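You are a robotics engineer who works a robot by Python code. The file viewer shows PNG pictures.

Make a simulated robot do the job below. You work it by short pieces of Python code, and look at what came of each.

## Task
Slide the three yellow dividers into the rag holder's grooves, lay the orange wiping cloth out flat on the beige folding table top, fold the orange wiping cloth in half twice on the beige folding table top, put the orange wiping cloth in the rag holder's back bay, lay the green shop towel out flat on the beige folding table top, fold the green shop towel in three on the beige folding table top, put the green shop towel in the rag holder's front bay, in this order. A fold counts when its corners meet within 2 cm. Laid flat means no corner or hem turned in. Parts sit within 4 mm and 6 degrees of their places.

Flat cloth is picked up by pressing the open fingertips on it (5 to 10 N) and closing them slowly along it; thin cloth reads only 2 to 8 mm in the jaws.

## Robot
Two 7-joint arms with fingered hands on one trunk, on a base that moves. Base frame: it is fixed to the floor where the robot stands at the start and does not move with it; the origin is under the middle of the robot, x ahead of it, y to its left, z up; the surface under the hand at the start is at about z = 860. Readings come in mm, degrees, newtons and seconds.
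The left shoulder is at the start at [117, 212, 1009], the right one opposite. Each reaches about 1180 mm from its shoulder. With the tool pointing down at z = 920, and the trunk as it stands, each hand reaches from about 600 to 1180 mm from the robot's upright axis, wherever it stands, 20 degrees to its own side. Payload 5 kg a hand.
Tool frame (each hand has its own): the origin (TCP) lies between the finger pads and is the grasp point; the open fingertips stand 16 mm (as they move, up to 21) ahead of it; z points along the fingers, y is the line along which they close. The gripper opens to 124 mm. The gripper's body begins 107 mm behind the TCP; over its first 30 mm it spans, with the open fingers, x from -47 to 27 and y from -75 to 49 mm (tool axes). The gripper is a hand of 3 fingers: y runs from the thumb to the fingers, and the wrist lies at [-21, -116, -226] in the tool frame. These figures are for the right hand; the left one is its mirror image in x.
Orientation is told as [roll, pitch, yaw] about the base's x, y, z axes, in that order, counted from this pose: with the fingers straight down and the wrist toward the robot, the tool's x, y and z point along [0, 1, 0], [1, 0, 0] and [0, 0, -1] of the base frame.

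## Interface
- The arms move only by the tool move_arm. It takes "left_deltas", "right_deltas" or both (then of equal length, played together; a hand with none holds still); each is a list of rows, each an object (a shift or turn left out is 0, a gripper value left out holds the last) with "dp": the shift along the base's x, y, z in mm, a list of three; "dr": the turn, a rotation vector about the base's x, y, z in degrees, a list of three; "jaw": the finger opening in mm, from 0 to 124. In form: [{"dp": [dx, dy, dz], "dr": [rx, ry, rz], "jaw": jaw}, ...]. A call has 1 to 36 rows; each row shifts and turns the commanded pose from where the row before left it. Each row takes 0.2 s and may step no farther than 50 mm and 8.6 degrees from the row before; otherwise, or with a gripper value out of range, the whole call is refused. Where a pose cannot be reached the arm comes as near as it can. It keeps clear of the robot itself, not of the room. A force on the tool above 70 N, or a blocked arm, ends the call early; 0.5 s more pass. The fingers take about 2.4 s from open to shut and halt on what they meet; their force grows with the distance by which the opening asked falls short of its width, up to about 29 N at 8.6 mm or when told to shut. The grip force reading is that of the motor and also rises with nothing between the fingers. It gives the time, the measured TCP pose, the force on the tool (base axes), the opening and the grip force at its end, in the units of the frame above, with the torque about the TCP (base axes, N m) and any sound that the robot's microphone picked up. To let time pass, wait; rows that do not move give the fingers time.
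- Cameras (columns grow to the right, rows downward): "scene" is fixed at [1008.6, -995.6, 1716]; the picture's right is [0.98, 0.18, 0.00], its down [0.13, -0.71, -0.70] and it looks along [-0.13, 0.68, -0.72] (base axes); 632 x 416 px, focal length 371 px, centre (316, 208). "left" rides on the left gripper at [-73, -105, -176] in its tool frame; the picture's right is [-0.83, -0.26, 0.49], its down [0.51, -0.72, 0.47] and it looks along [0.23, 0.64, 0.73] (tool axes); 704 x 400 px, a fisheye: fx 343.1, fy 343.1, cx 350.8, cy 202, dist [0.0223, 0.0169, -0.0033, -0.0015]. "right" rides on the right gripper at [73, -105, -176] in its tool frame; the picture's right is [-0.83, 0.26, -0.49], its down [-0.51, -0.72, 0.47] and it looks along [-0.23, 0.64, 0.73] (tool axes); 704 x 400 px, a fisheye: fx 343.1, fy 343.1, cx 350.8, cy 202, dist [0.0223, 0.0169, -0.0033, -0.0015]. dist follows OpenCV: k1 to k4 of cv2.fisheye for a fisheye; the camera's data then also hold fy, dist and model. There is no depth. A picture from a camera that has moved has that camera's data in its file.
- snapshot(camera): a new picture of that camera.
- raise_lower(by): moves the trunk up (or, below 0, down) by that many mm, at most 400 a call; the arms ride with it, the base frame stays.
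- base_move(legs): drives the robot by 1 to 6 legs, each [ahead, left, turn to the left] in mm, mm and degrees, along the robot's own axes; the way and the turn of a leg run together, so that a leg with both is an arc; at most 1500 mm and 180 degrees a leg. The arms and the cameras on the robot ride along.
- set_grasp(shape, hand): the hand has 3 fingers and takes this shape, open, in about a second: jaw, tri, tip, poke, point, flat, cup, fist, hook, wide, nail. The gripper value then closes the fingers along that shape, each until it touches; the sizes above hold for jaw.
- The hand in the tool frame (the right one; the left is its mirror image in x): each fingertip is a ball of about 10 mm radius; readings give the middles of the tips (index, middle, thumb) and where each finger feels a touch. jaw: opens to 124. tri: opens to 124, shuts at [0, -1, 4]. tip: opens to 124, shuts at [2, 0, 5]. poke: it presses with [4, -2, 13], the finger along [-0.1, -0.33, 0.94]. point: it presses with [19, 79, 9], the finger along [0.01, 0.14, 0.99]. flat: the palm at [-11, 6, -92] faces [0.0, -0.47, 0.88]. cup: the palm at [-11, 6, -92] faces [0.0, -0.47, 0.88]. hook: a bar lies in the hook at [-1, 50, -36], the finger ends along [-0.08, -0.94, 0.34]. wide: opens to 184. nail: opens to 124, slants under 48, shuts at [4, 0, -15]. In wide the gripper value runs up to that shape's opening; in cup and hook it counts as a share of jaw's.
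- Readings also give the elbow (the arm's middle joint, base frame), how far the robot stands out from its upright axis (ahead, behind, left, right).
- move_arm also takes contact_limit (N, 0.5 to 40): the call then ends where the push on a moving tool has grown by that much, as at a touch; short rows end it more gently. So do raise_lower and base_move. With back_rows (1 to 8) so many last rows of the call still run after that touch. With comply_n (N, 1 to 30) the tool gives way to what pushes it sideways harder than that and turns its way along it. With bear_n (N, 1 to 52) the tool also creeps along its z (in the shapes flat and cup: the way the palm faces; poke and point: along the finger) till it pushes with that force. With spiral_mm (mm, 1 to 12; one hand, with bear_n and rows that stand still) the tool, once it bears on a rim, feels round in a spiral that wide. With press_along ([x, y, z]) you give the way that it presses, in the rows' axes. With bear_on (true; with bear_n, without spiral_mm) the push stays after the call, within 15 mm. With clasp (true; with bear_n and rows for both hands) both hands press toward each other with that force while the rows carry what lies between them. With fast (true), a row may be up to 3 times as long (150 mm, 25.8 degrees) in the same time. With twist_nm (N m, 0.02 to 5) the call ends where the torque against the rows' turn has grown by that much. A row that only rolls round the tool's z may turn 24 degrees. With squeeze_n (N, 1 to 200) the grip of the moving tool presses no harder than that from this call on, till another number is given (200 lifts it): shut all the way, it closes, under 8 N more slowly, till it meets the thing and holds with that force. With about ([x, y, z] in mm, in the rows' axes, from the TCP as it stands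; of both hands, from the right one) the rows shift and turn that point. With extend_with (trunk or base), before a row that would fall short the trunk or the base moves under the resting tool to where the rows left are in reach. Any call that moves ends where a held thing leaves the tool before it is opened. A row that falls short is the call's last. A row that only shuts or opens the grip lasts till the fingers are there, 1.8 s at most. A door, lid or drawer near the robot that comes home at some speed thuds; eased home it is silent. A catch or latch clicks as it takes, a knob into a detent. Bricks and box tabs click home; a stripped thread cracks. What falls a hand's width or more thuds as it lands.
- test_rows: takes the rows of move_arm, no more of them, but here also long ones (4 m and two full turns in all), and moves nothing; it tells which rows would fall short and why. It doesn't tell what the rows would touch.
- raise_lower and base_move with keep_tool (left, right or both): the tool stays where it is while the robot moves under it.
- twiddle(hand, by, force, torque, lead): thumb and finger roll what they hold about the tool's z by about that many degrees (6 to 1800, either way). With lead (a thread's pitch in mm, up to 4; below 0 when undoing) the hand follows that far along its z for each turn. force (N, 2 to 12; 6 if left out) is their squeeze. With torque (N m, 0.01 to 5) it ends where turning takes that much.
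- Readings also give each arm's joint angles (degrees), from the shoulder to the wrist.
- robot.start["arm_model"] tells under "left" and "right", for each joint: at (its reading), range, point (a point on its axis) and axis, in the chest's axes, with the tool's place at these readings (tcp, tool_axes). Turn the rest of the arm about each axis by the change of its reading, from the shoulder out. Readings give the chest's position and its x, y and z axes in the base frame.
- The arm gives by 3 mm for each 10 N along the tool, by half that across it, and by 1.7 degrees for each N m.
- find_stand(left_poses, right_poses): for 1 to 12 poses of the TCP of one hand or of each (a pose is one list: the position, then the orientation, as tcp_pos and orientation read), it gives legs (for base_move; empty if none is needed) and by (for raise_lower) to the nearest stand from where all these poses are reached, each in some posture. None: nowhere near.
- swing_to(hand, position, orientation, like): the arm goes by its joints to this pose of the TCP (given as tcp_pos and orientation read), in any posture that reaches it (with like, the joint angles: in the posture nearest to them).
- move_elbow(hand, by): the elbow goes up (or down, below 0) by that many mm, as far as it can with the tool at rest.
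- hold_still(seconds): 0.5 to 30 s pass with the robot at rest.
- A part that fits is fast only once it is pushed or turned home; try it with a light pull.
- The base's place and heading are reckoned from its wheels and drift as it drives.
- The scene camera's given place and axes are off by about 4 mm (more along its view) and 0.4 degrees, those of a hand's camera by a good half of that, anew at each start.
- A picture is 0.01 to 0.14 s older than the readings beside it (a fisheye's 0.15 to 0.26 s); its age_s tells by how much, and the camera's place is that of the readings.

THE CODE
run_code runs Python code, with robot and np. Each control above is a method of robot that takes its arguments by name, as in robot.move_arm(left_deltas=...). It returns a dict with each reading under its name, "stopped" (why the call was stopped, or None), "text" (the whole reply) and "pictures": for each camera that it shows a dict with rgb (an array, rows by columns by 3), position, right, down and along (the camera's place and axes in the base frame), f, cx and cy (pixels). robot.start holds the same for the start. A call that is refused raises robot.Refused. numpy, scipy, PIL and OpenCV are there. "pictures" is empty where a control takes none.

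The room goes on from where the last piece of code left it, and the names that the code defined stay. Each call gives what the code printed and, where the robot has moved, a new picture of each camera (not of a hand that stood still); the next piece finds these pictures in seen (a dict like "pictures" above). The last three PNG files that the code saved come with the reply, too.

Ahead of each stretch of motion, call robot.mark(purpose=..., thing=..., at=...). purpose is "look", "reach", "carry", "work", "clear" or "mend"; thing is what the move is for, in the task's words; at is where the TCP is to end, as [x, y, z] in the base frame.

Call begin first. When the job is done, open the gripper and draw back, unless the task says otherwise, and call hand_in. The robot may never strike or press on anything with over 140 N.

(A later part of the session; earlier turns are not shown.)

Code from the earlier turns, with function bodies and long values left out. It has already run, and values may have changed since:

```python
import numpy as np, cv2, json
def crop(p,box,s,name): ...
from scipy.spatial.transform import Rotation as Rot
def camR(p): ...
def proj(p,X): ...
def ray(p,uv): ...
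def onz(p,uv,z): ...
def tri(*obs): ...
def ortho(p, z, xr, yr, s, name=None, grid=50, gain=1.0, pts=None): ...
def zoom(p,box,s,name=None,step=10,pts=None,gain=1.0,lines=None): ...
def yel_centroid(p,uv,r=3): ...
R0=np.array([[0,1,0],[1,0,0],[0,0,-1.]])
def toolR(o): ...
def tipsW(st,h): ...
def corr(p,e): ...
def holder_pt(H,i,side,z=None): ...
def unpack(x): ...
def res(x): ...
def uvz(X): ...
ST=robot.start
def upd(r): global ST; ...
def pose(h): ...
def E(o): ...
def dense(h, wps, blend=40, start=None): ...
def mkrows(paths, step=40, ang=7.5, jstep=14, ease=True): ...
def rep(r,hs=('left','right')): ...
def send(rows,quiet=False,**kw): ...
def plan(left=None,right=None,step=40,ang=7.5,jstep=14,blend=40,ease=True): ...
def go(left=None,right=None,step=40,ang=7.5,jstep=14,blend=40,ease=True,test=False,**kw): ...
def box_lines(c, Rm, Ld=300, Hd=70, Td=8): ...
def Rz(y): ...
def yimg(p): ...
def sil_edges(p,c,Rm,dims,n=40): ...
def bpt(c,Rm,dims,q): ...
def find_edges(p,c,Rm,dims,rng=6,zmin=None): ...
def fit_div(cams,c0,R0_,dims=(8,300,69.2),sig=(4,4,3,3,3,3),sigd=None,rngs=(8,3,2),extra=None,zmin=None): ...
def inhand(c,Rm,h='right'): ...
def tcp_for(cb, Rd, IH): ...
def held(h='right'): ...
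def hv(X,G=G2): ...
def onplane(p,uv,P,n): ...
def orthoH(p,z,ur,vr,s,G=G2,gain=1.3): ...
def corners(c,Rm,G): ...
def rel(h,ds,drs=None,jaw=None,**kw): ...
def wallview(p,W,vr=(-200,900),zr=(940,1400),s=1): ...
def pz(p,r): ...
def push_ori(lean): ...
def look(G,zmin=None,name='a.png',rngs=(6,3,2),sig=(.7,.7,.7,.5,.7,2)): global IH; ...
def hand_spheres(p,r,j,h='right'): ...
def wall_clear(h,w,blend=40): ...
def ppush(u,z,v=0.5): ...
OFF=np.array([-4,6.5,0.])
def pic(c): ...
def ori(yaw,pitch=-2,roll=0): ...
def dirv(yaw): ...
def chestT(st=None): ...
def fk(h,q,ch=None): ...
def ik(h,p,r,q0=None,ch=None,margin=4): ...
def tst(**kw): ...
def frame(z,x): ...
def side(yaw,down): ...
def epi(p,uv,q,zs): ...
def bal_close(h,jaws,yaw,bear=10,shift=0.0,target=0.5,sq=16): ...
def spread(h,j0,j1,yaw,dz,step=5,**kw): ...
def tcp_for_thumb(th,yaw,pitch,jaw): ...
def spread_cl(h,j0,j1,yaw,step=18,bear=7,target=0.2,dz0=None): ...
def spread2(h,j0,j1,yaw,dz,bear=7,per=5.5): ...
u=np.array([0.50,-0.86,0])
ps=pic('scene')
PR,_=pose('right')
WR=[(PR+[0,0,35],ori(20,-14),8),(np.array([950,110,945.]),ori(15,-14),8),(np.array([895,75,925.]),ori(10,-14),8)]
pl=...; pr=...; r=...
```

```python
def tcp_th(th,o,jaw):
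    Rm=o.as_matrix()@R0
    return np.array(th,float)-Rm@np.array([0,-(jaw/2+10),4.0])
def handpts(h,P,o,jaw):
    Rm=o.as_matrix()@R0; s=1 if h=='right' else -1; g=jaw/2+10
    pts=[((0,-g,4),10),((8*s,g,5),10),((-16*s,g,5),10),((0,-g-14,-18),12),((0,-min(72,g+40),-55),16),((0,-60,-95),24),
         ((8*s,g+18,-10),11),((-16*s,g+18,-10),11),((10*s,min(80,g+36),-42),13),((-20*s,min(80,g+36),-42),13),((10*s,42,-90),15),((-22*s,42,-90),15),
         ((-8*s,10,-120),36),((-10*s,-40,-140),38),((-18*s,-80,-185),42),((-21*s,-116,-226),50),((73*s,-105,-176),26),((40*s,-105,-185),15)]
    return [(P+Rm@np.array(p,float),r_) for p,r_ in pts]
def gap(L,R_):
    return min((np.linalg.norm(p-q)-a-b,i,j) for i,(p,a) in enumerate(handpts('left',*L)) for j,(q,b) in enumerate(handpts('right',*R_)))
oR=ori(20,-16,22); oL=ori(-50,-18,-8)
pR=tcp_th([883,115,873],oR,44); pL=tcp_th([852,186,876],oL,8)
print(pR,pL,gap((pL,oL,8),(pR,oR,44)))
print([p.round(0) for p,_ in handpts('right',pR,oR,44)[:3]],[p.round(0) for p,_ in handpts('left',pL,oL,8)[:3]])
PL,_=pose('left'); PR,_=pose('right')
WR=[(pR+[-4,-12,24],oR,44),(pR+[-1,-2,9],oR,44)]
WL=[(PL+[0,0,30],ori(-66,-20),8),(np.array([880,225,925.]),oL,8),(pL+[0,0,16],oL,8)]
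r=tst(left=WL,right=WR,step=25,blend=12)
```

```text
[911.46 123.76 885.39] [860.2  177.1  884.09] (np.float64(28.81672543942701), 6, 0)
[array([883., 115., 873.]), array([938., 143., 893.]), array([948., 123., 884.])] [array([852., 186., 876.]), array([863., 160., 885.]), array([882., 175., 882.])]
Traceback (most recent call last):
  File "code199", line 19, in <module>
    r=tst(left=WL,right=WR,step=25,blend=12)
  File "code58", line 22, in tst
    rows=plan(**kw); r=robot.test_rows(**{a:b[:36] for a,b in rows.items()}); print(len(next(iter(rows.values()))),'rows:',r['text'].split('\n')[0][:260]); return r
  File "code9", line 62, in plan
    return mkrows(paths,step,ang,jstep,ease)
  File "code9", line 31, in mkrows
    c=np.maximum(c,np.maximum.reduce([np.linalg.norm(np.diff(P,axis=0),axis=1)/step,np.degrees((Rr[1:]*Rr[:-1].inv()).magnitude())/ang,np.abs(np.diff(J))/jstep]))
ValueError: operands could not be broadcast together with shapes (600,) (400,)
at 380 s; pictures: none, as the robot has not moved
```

```python
WR=[((PR+pR)/2+[0,-5,22],ori(16,-15,12),28),(pR+[-4,-12,24],oR,44),(pR+[-2,-4,12],oR,44)]
r=tst(left=WL,right=WR,step=25,blend=12)
if 'every row' in r['text']:
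    robot.mark(purpose='mend',thing='orange wiping cloth',at=[round(v) for v in pL])
    r=go(left=WL,right=WR,step=25,blend=12); print(tipsW(ST,'right').round(1),tipsW(ST,'left').round(1),ST['right_elbow'],ST['left_elbow'])
    pl=pic('left'); pr=pic('right')
    ortho(pr,864,(800,980),(60,240),5,'b.png',grid=10,gain=1.6)
    ortho(pl,872,(780,960),(80,260),5,'a.png',grid=10,gain=1.6)
```

```text
10 rows: every row is in reach
left [859.5, 177.6, 896.6] [-8.0, -18.3, -49.7] F [0.4, -0.2, 0.1] T [-0.01, -0.01, -0.02] w 6.6 g 0.2
right [910.4, 119.9, 895.3] [22.0, -15.9, 20.1] F [0.0, -0.1, -0.4] T [0.0, 0.01, 0.0] w 41.0 g 0.1
  | left joints allow a turn about the tool's z of: [160.0, -170.0] / right joints allow a turn about the tool's z of: [350.0, 0.0]
[[935.4 139.9 903.2]
 [945.7 119.3 894.5]
 [881.8 111.  883.2]] [[861.8 162.3 896.7]
 [880.1 176.5 893.6]
 [850.1 186.5 888.4]] [465.2, -312.2, 1162.5] [462.5, 652.5, 1048.4]
at 384 s; pictures: scene, right, left, b.png, a.png
```

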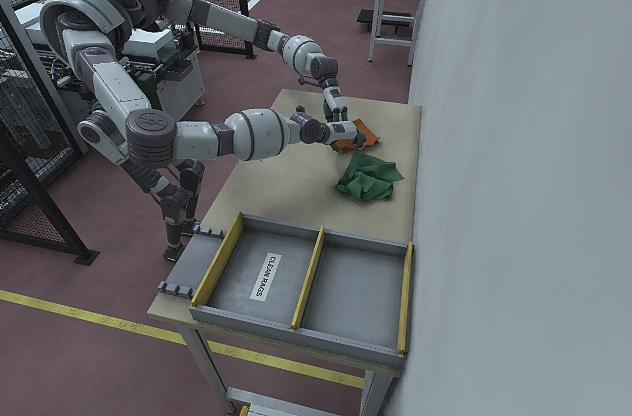

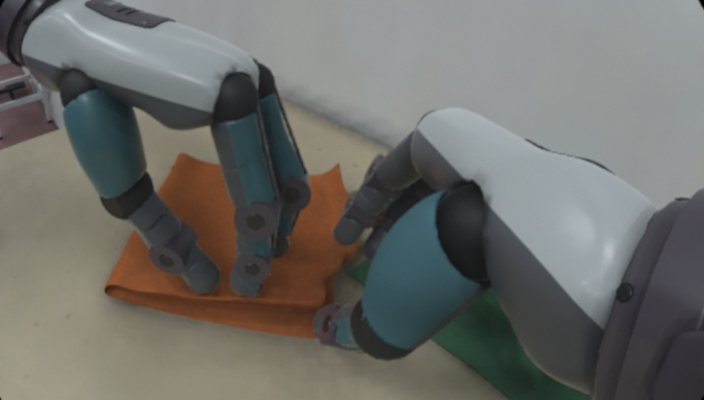

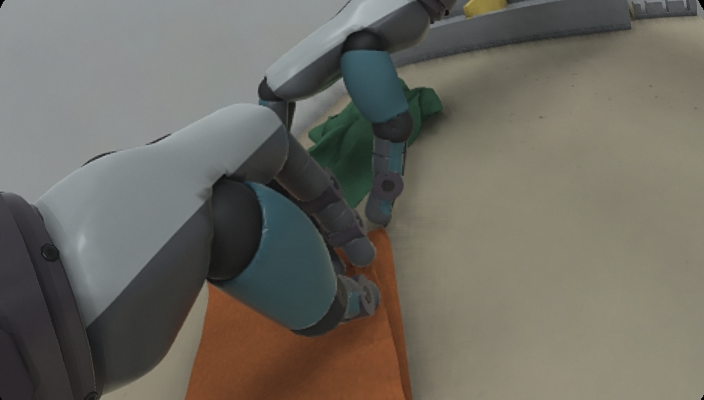

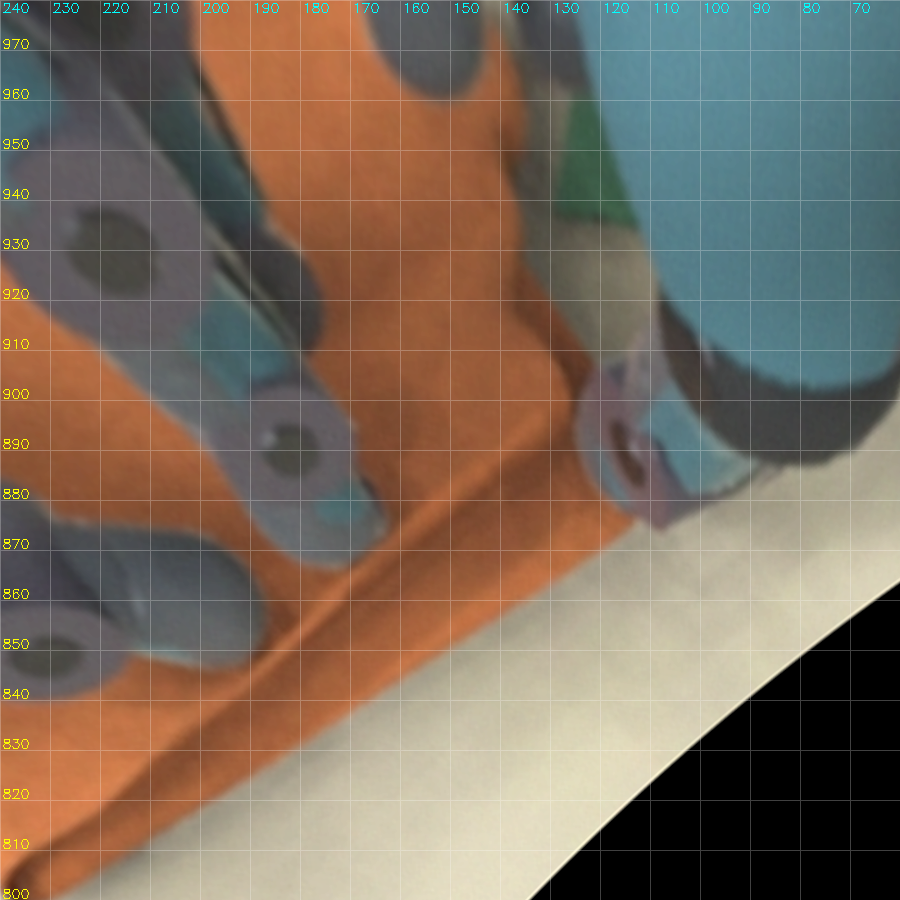

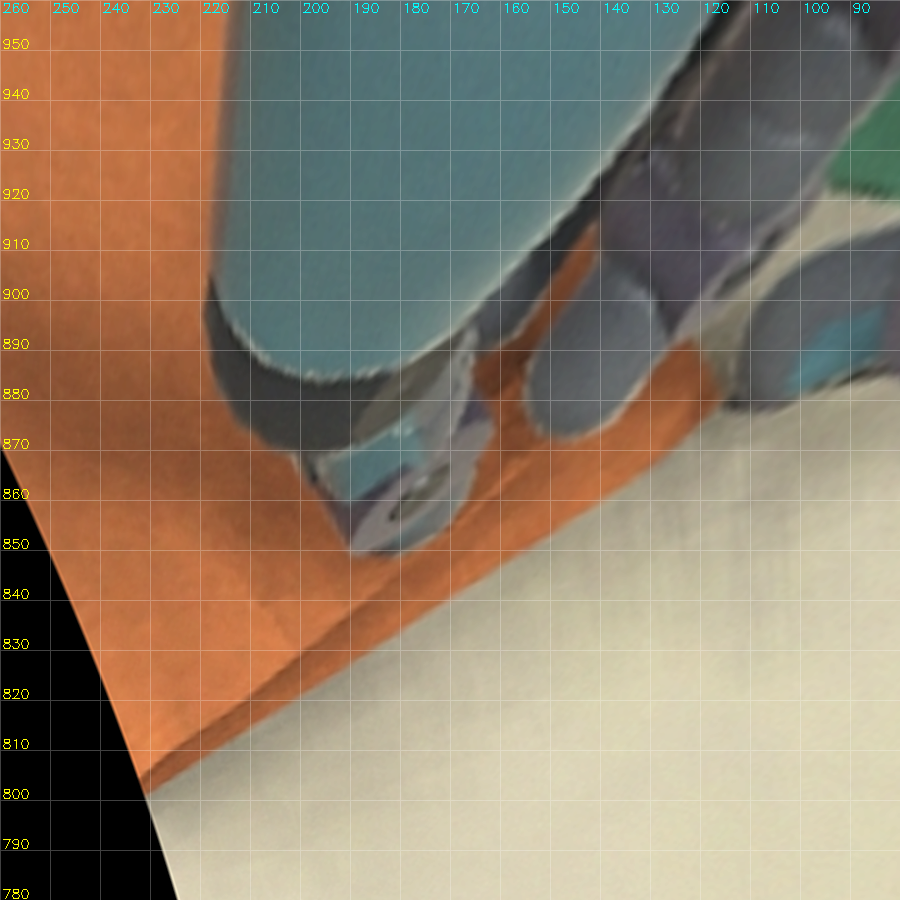

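```python
r=robot.move_arm(right_deltas=[{'dp':[2,5,-4]},{'dp':[0,1,-4]},{'dp':[0,0,0]},{'dp':[0,0,0]}],bear_n=7,bear_on=True,press_along=[0,0,-1]); upd(r); rep(r,['right']); print(tipsW(ST,'right').round(1))
u=np.array([-0.47,0.88,0])
robot.mark(purpose='mend',thing='orange wiping cloth',at=[825,255,884])
r=rel('left',[[5,4,-5],[0,0,-4],[0,0,0]],bear_n=2.5,press_along=[0,0,-1],quiet=True); print(tipsW(ST,'left')[2].round(1),r['left_force'])
r=rel('left',[(u*4).tolist()]+[(u*8).tolist()]*6,bear_n=2.5,press_along=[0,0,-1])
print(tipsW(ST,'left').round(1),tipsW(ST,'right').round(1))
pl=pic('left'); pr=pic('right')
ortho(pr,866,(740,1070),(70,400),3,'b.png',grid=20,gain=1.5)
zoom(pr,(60,130,380,370),3,'a.png',gain=1.6)
```

```text
right [911.9, 125.3, 884.1] [22.0, -15.7, 20.0] F [-0.4, 0.1, 7.4] T [-0.11, 0.21, 0.05] w 43.3 g 0.1
  | right joints allow a turn about the tool's z of: [360.0, 0.0]
[[937.  145.3 891.9]
 [947.2 124.7 883.2]
 [883.7 117.3 873.8]]
[855.6 190.9 878. ] [-1.0, 0.3, 0.0]
left [840.2, 226.8, 883.3] [-8.1, -18.3, -49.6] F [0.0, 0.0, 3.5] T [0.05, 0.02, 0.01] w 7.6 g 0.0
  | left joints allow a turn about the tool's z of: [160.0, -170.0]
[[842.5 211.5 883.4]
 [860.8 225.8 880.3]
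 [831.6 235.3 875.8]] [[936.5 144.9 892.9]
 [946.8 124.3 884.2]
 [881.8 115.4 873.3]]
at 388 s; pictures: scene, right, left, b.png, a.png
```

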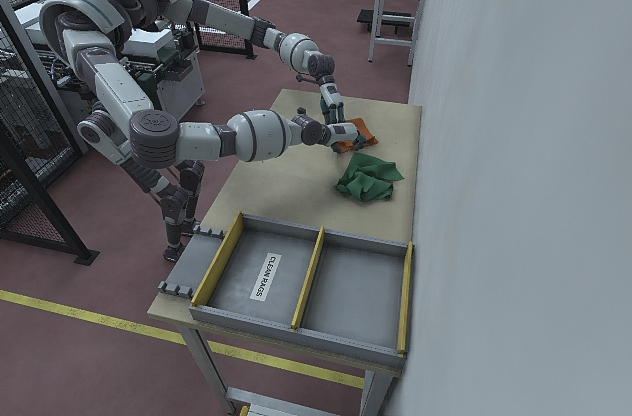

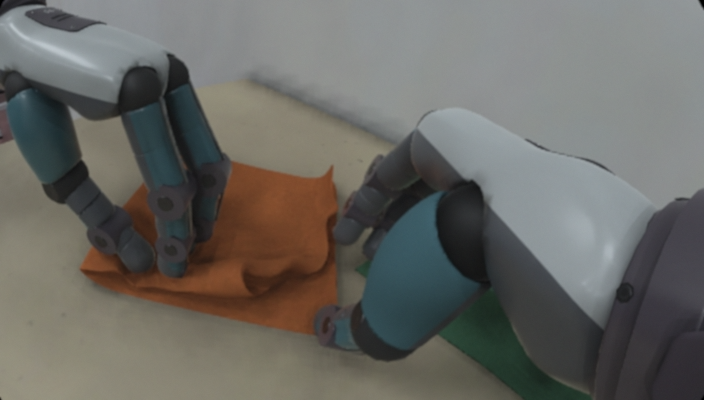

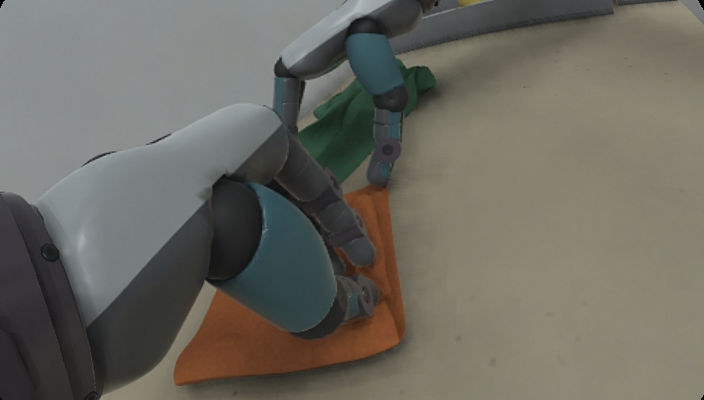

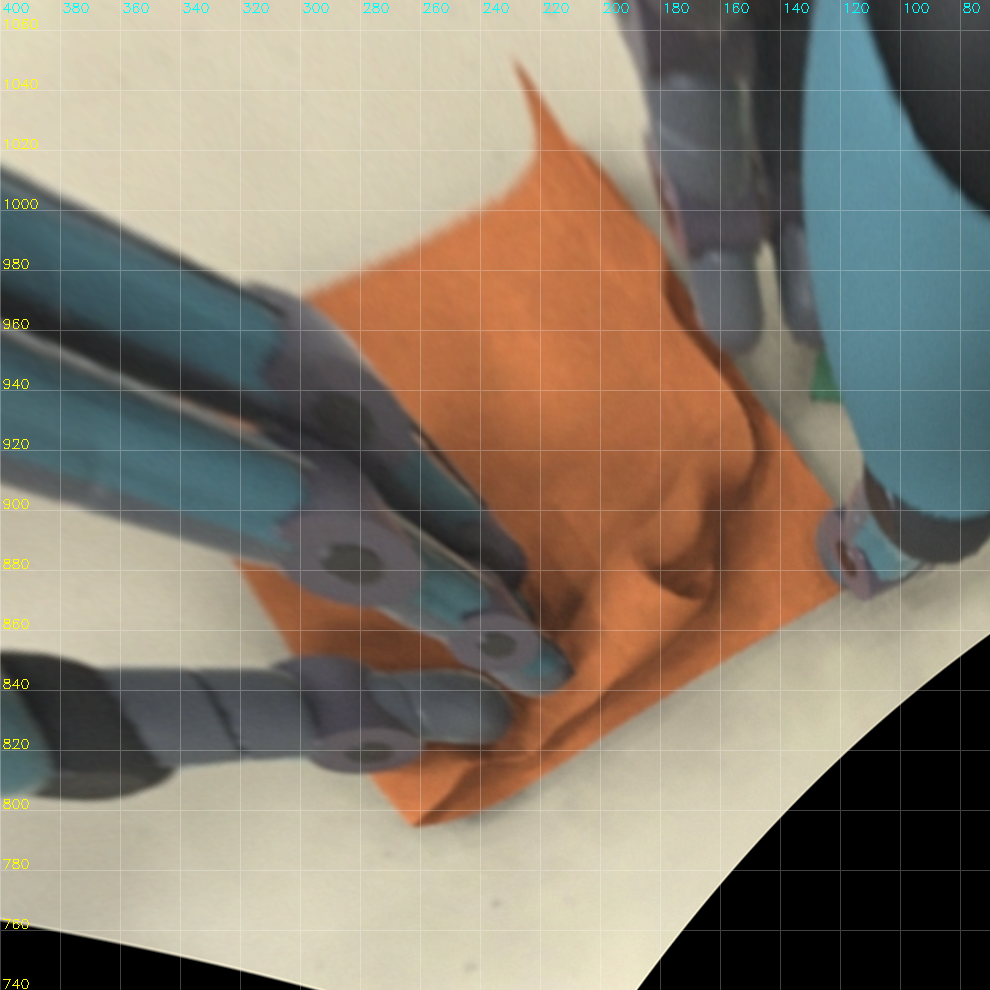

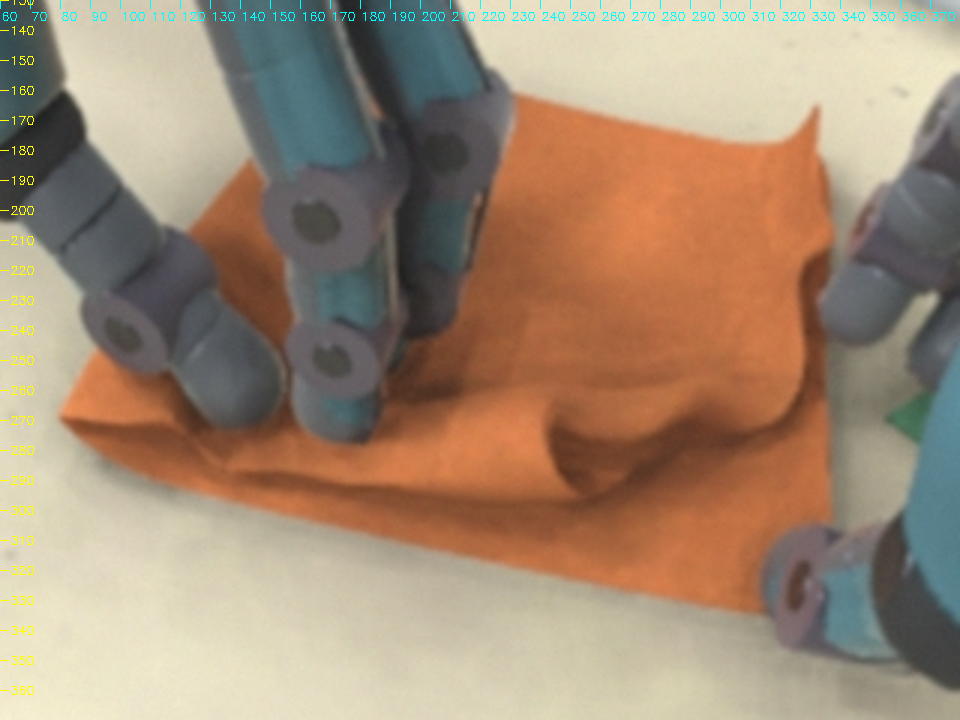

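```python
zoom(pr,(210,230,340,330),8,'a.png',gain=2.0)
zoom(pr,(290,150,360,280),7,'b.png',gain=1.9)
zoom(pic('scene'),(315,105,405,165),11,'c.png',gain=1.4)
```

```text
at 388 s; pictures: a.png, b.png, c.png
```

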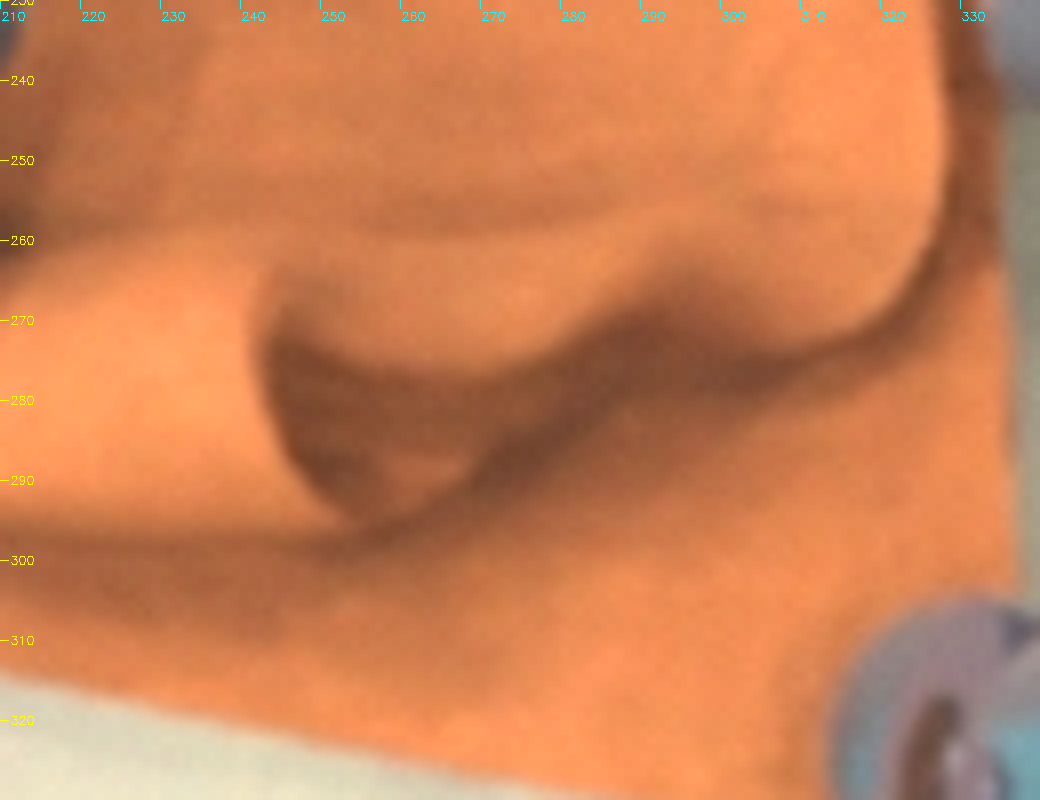

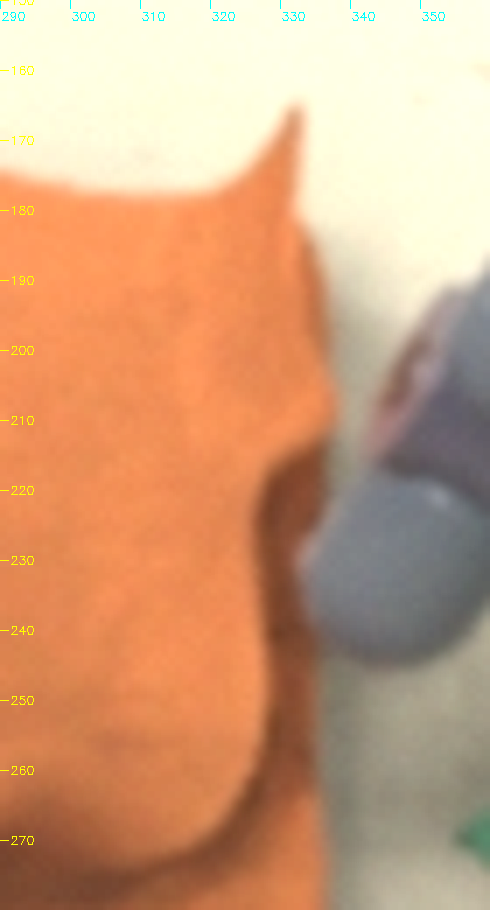

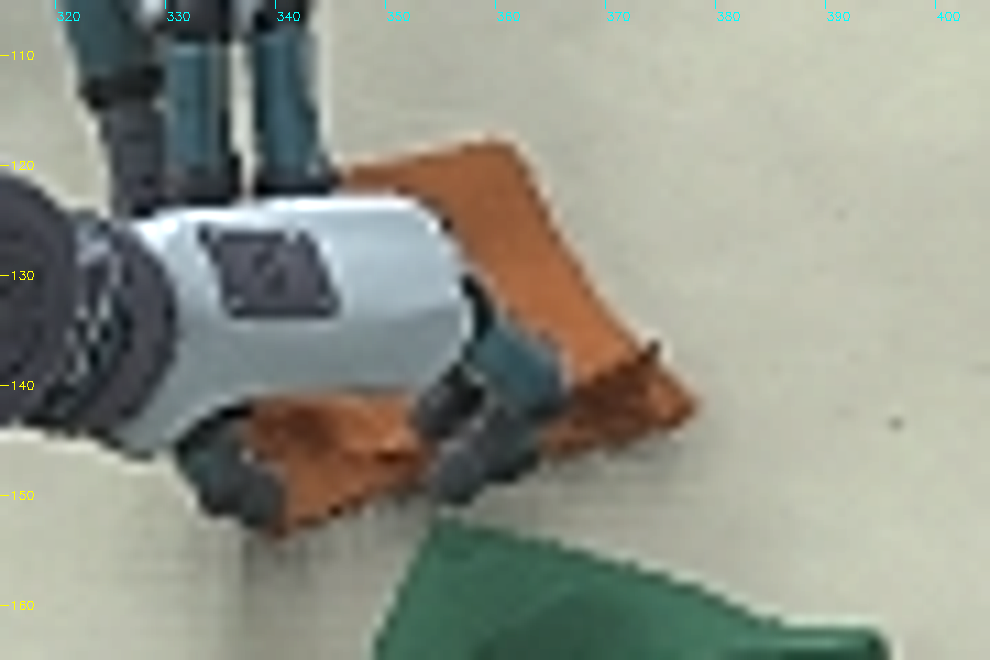

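```python
ps=pic('scene'); print(tri((pr,(332.5,164.5)),(ps,(374.3,136))))
PL,_=pose('left'); PR,_=pose('right')
WL=[(PL+[0,4,35],ori(-48,-16,-6),10),(np.array([920,250,945.]),ori(-28,-8),36),(np.array([985,238,935.]),ori(-12,-4),56)]
WR=[(PR+[0,-8,25],ori(18,-16,18),44),(np.array([895,70,945.]),ori(10,-12,6),44),(np.array([885,30,965.]),ori(5,-8),44)]
r=tst(left=WL,right=WR,step=28,blend=16)
if 'every row' in r['text']:
    robot.mark(purpose='mend',thing='orange wiping cloth',at=[1005,228,881])
    r=go(left=WL,right=WR,step=28,blend=16); print(tipsW(ST,'left').round(1),ST['right_elbow'],ST['left_elbow'])
    pl=pic('left'); pr=pic('right'); ps=pic('scene')
    zoom(pr,(20,40,320,300),3.3,'a.png',gain=1.6)
    zoom(pl,(290,170,560,400),3.7,'b.png',gain=1.7)
    zoom(ps,(315,105,405,165),11,'c.png',gain=1.4)
```

```text
(array([1005.05,  203.32,  893.25]), [0.8, 0.2])
9 rows: every row is in reach
left [984.1, 236.7, 932.0] [-0.1, -3.8, -12.2] F [0.3, 0.6, 0.7] T [0.01, -0.05, 0.02] w 49.7 g 0.0
right [886.5, 31.0, 959.7] [-0.2, -8.2, 5.0] F [0.8, 0.4, 0.2] T [-0.03, 0.02, -0.03] w 43.8 g 0.0
  | left joints allow a turn about the tool's z of: [90.0, -110.0] / right joints allow a turn about the tool's z of: [310.0, -30.0]
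[[1017.9  221.4  929.6]
 [1022.8  244.6  929.4]
 [ 948.1  244.   926.4]] [453.9, -339.9, 1196.4] [526.7, 571.0, 1100.2]
at 390 s; pictures: scene, right, left, a.png, b.png, c.png
```

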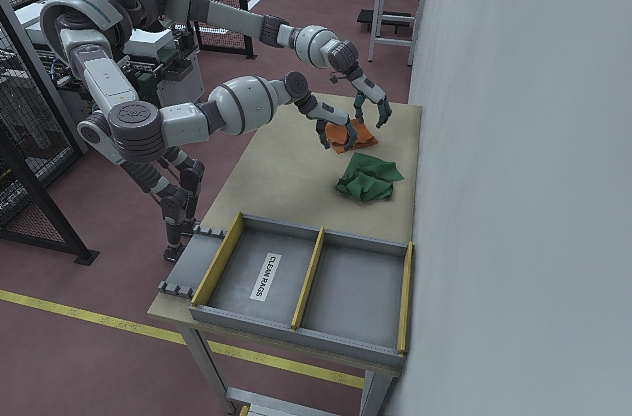

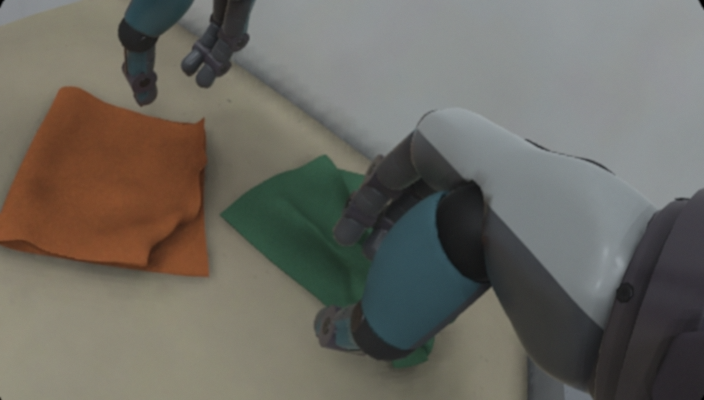

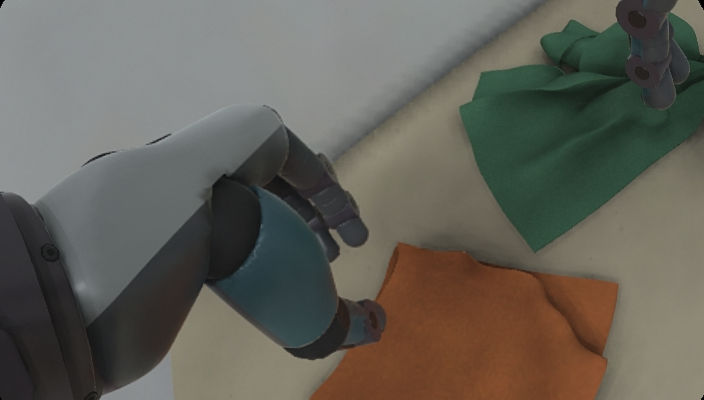

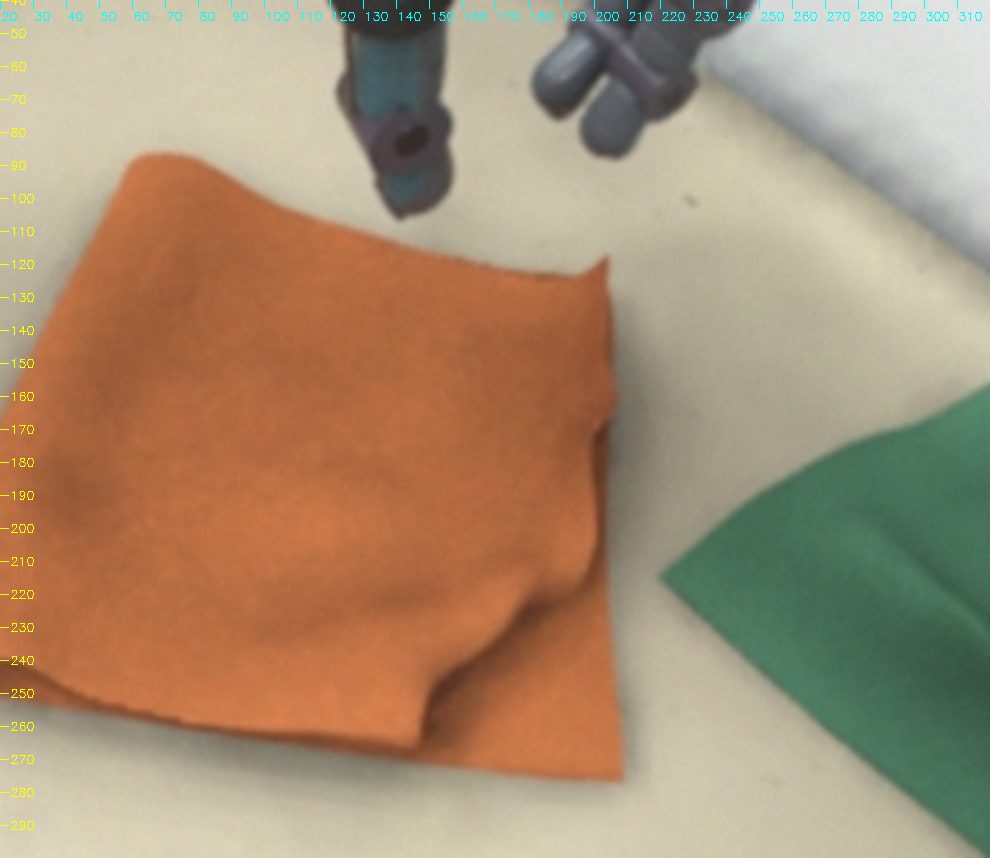

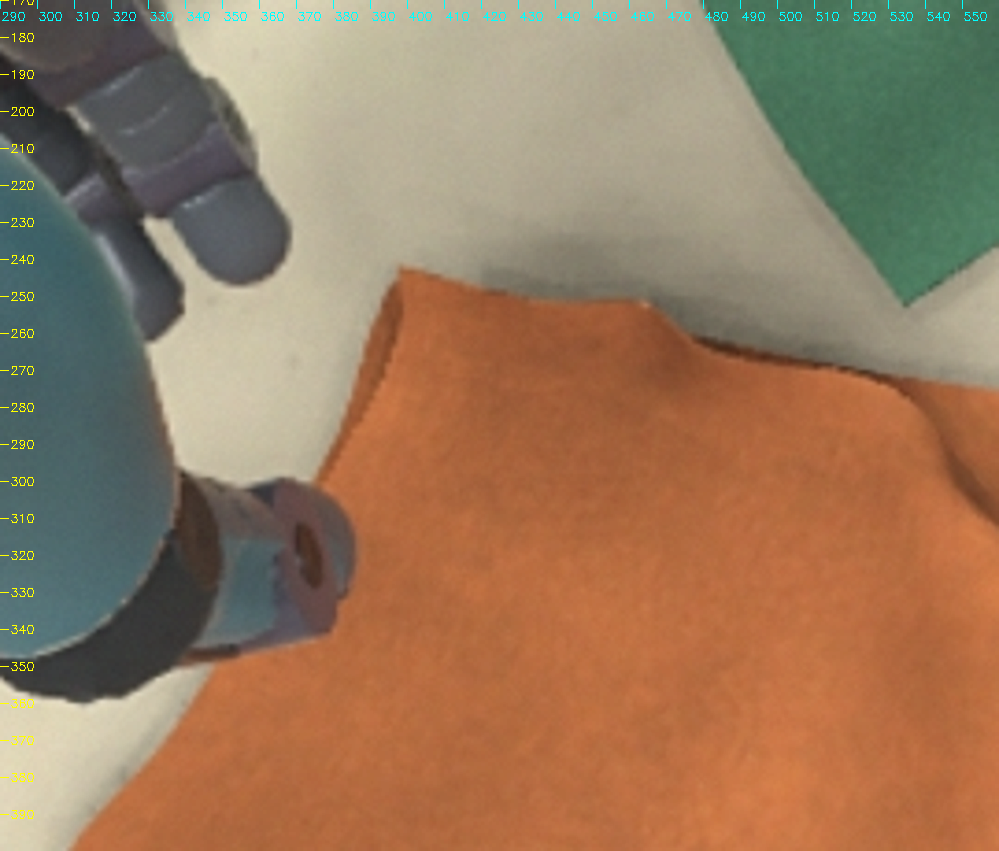

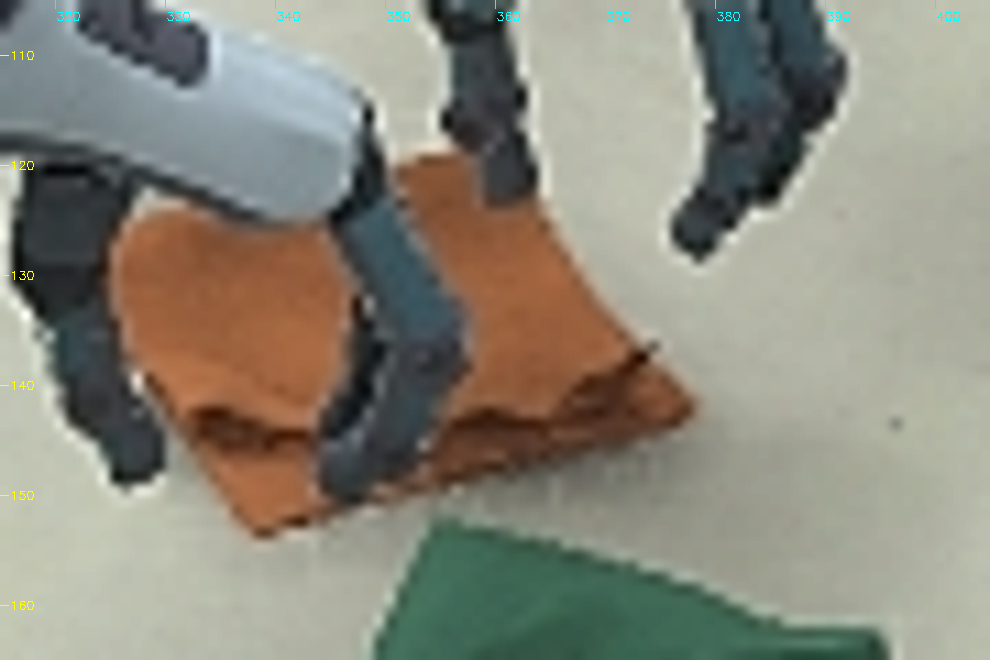

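```python
yaw=-9; o=ori(yaw,-8)
pL=tcp_th([966,209,876],o,46); print(pL)
WL=[(pL+[1,4,28],o,48),(pL+[0,0,9],o,46)]
r=go(left=WL,step=20,blend=10)
r=rel('left',[[0,0,-4],[0,0,-2],[0,0,0],[0,0,0]],bear_n=3,press_along=[0,0,-1]); print(tipsW(ST,'left').round(1))
pl=pic('left'); pr=pic('right'); ps=pic('scene')
zoom(pr,(120,60,280,220),6,'a.png',gain=1.6)
zoom(pl,(300,190,460,360),5.5,'b.png',gain=1.7)
zoom(ps,(345,115,405,160),15,'c.png',gain=1.4)
```

```text
[997.73 203.97 884.55]
left [998.4, 203.9, 895.0] [0.3, -7.9, -9.2] F [-0.3, 0.3, -0.6] T [0.0, 0.03, 0.03] w 47.7 g 0.1
  | left joints allow a turn about the tool's z of: [90.0, -100.0]
left [998.8, 204.3, 884.2] [0.1, -7.9, -9.0] F [0.6, 0.5, 4.2] T [0.03, 0.07, -0.05] w 46.4 g 0.1
  | left joints allow a turn about the tool's z of: [90.0, -100.0]
[[1030.4  190.9  883.5]
 [1033.8  214.2  884.4]
 [ 966.8  209.9  875. ]]
at 393 s; pictures: scene, left, a.png, b.png, c.png
```

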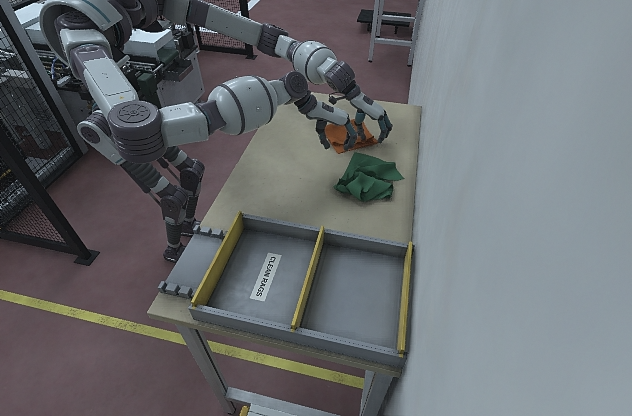

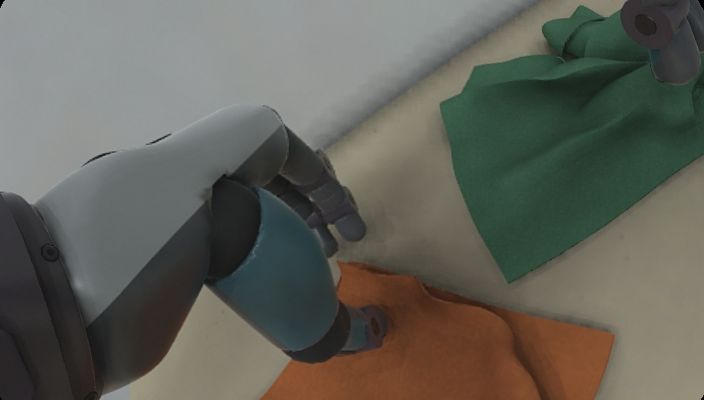

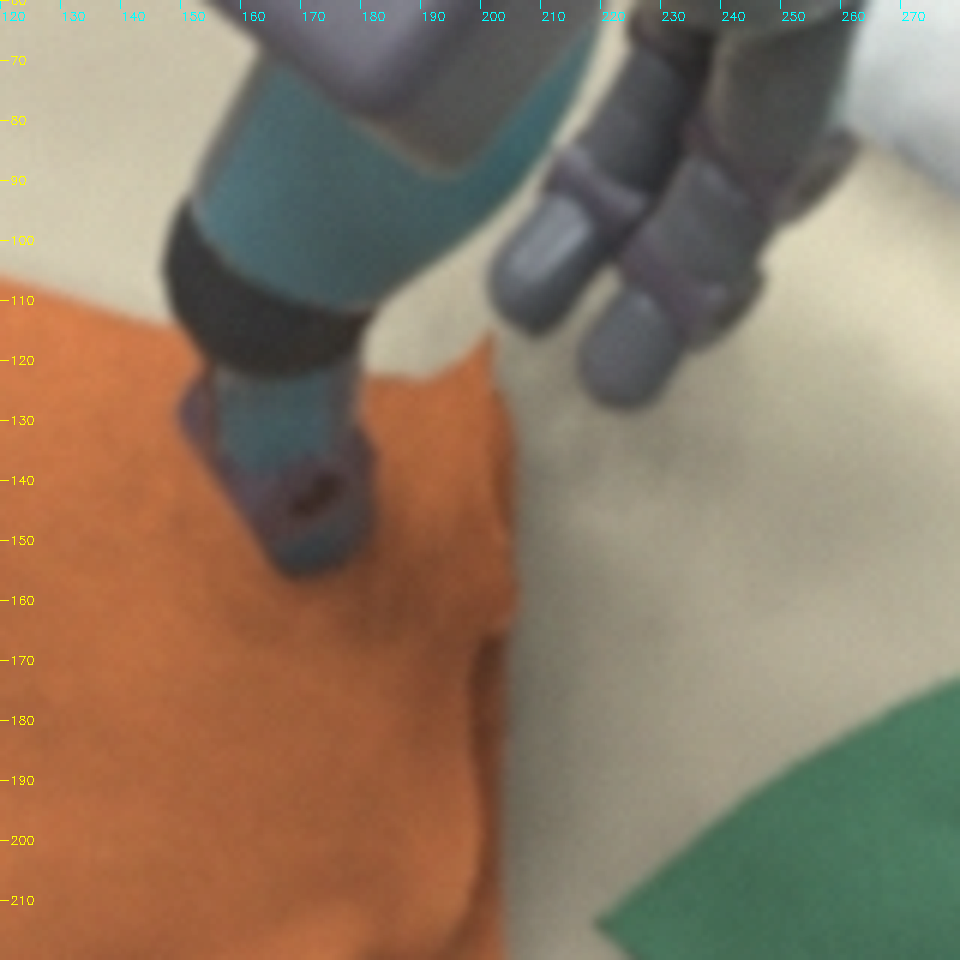

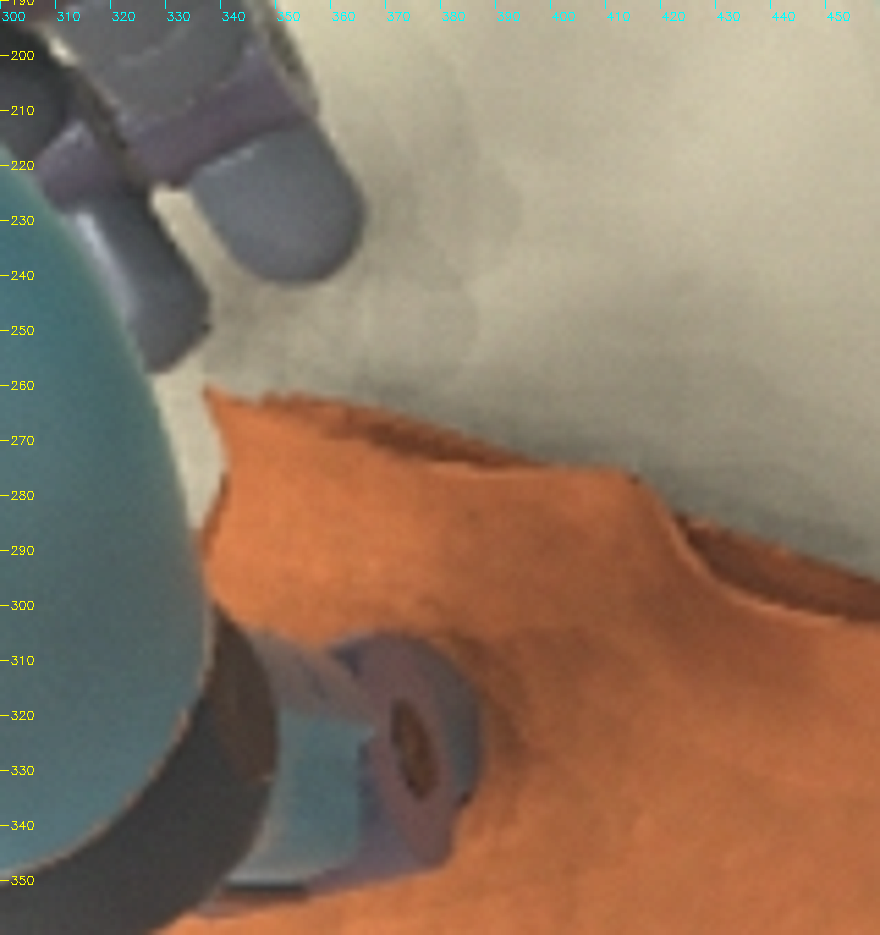

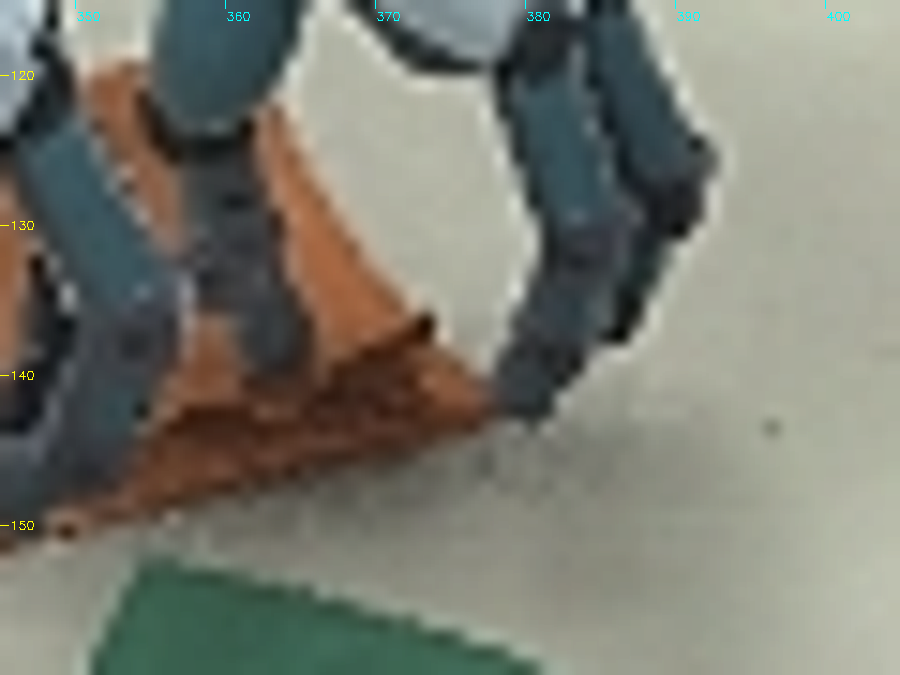

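```python
a=Rot.from_euler('z',yaw,degrees=True).apply([1,0,0]); n=Rot.from_euler('z',yaw,degrees=True).apply([0,1,0])
js=[39,32,25,18,11,4,0,0,0,0]
ds=[(-a*3.3).tolist()]*7+[[0,0,0]]*3
drs=[(n*-1.0).tolist()]*4+[[0,0,0]]*6
r=rel('left',ds,drs=drs,jaw=js,bear_n=2.5,press_along=[0,0,-1],squeeze_n=20); print(tipsW(ST,'left').round(1))
r=rel('left',[[0,0,8],[0,0,14],[-2,0,18],[-3,0,14]],jaw=0)
pl=pic('left'); pr=pic('right'); ps=pic('scene')
zoom(pr,(60,20,280,260),4,'a.png',gain=1.6)
zoom(pl,(280,190,520,400),4.4,'b.png',gain=1.7)
zoom(ps,(325,95,405,160),12,'c.png',gain=1.4)
```

```text
left [975.7, 207.3, 884.2] [0.0, -12.0, -9.0] F [0.4, -0.1, 2.4] T [0.01, -0.02, 0.02] w 0.4 g 18.2
  | left joints allow a turn about the tool's z of: [110.0, -120.0]
[[981.6 197.4 879.3]
 [983.2 222.5 878.6]
 [966.1 209.4 876.6]]
left [969.8, 207.6, 938.6] [0.0, -11.9, -9.0] F [-0.3, 0.7, -0.2] T [0.04, -0.01, -0.03] w 0.4 g 20.1
  | left joints allow a turn about the tool's z of: [120.0, -130.0]
at 397 s; pictures: scene, left, a.png, b.png, c.png
```

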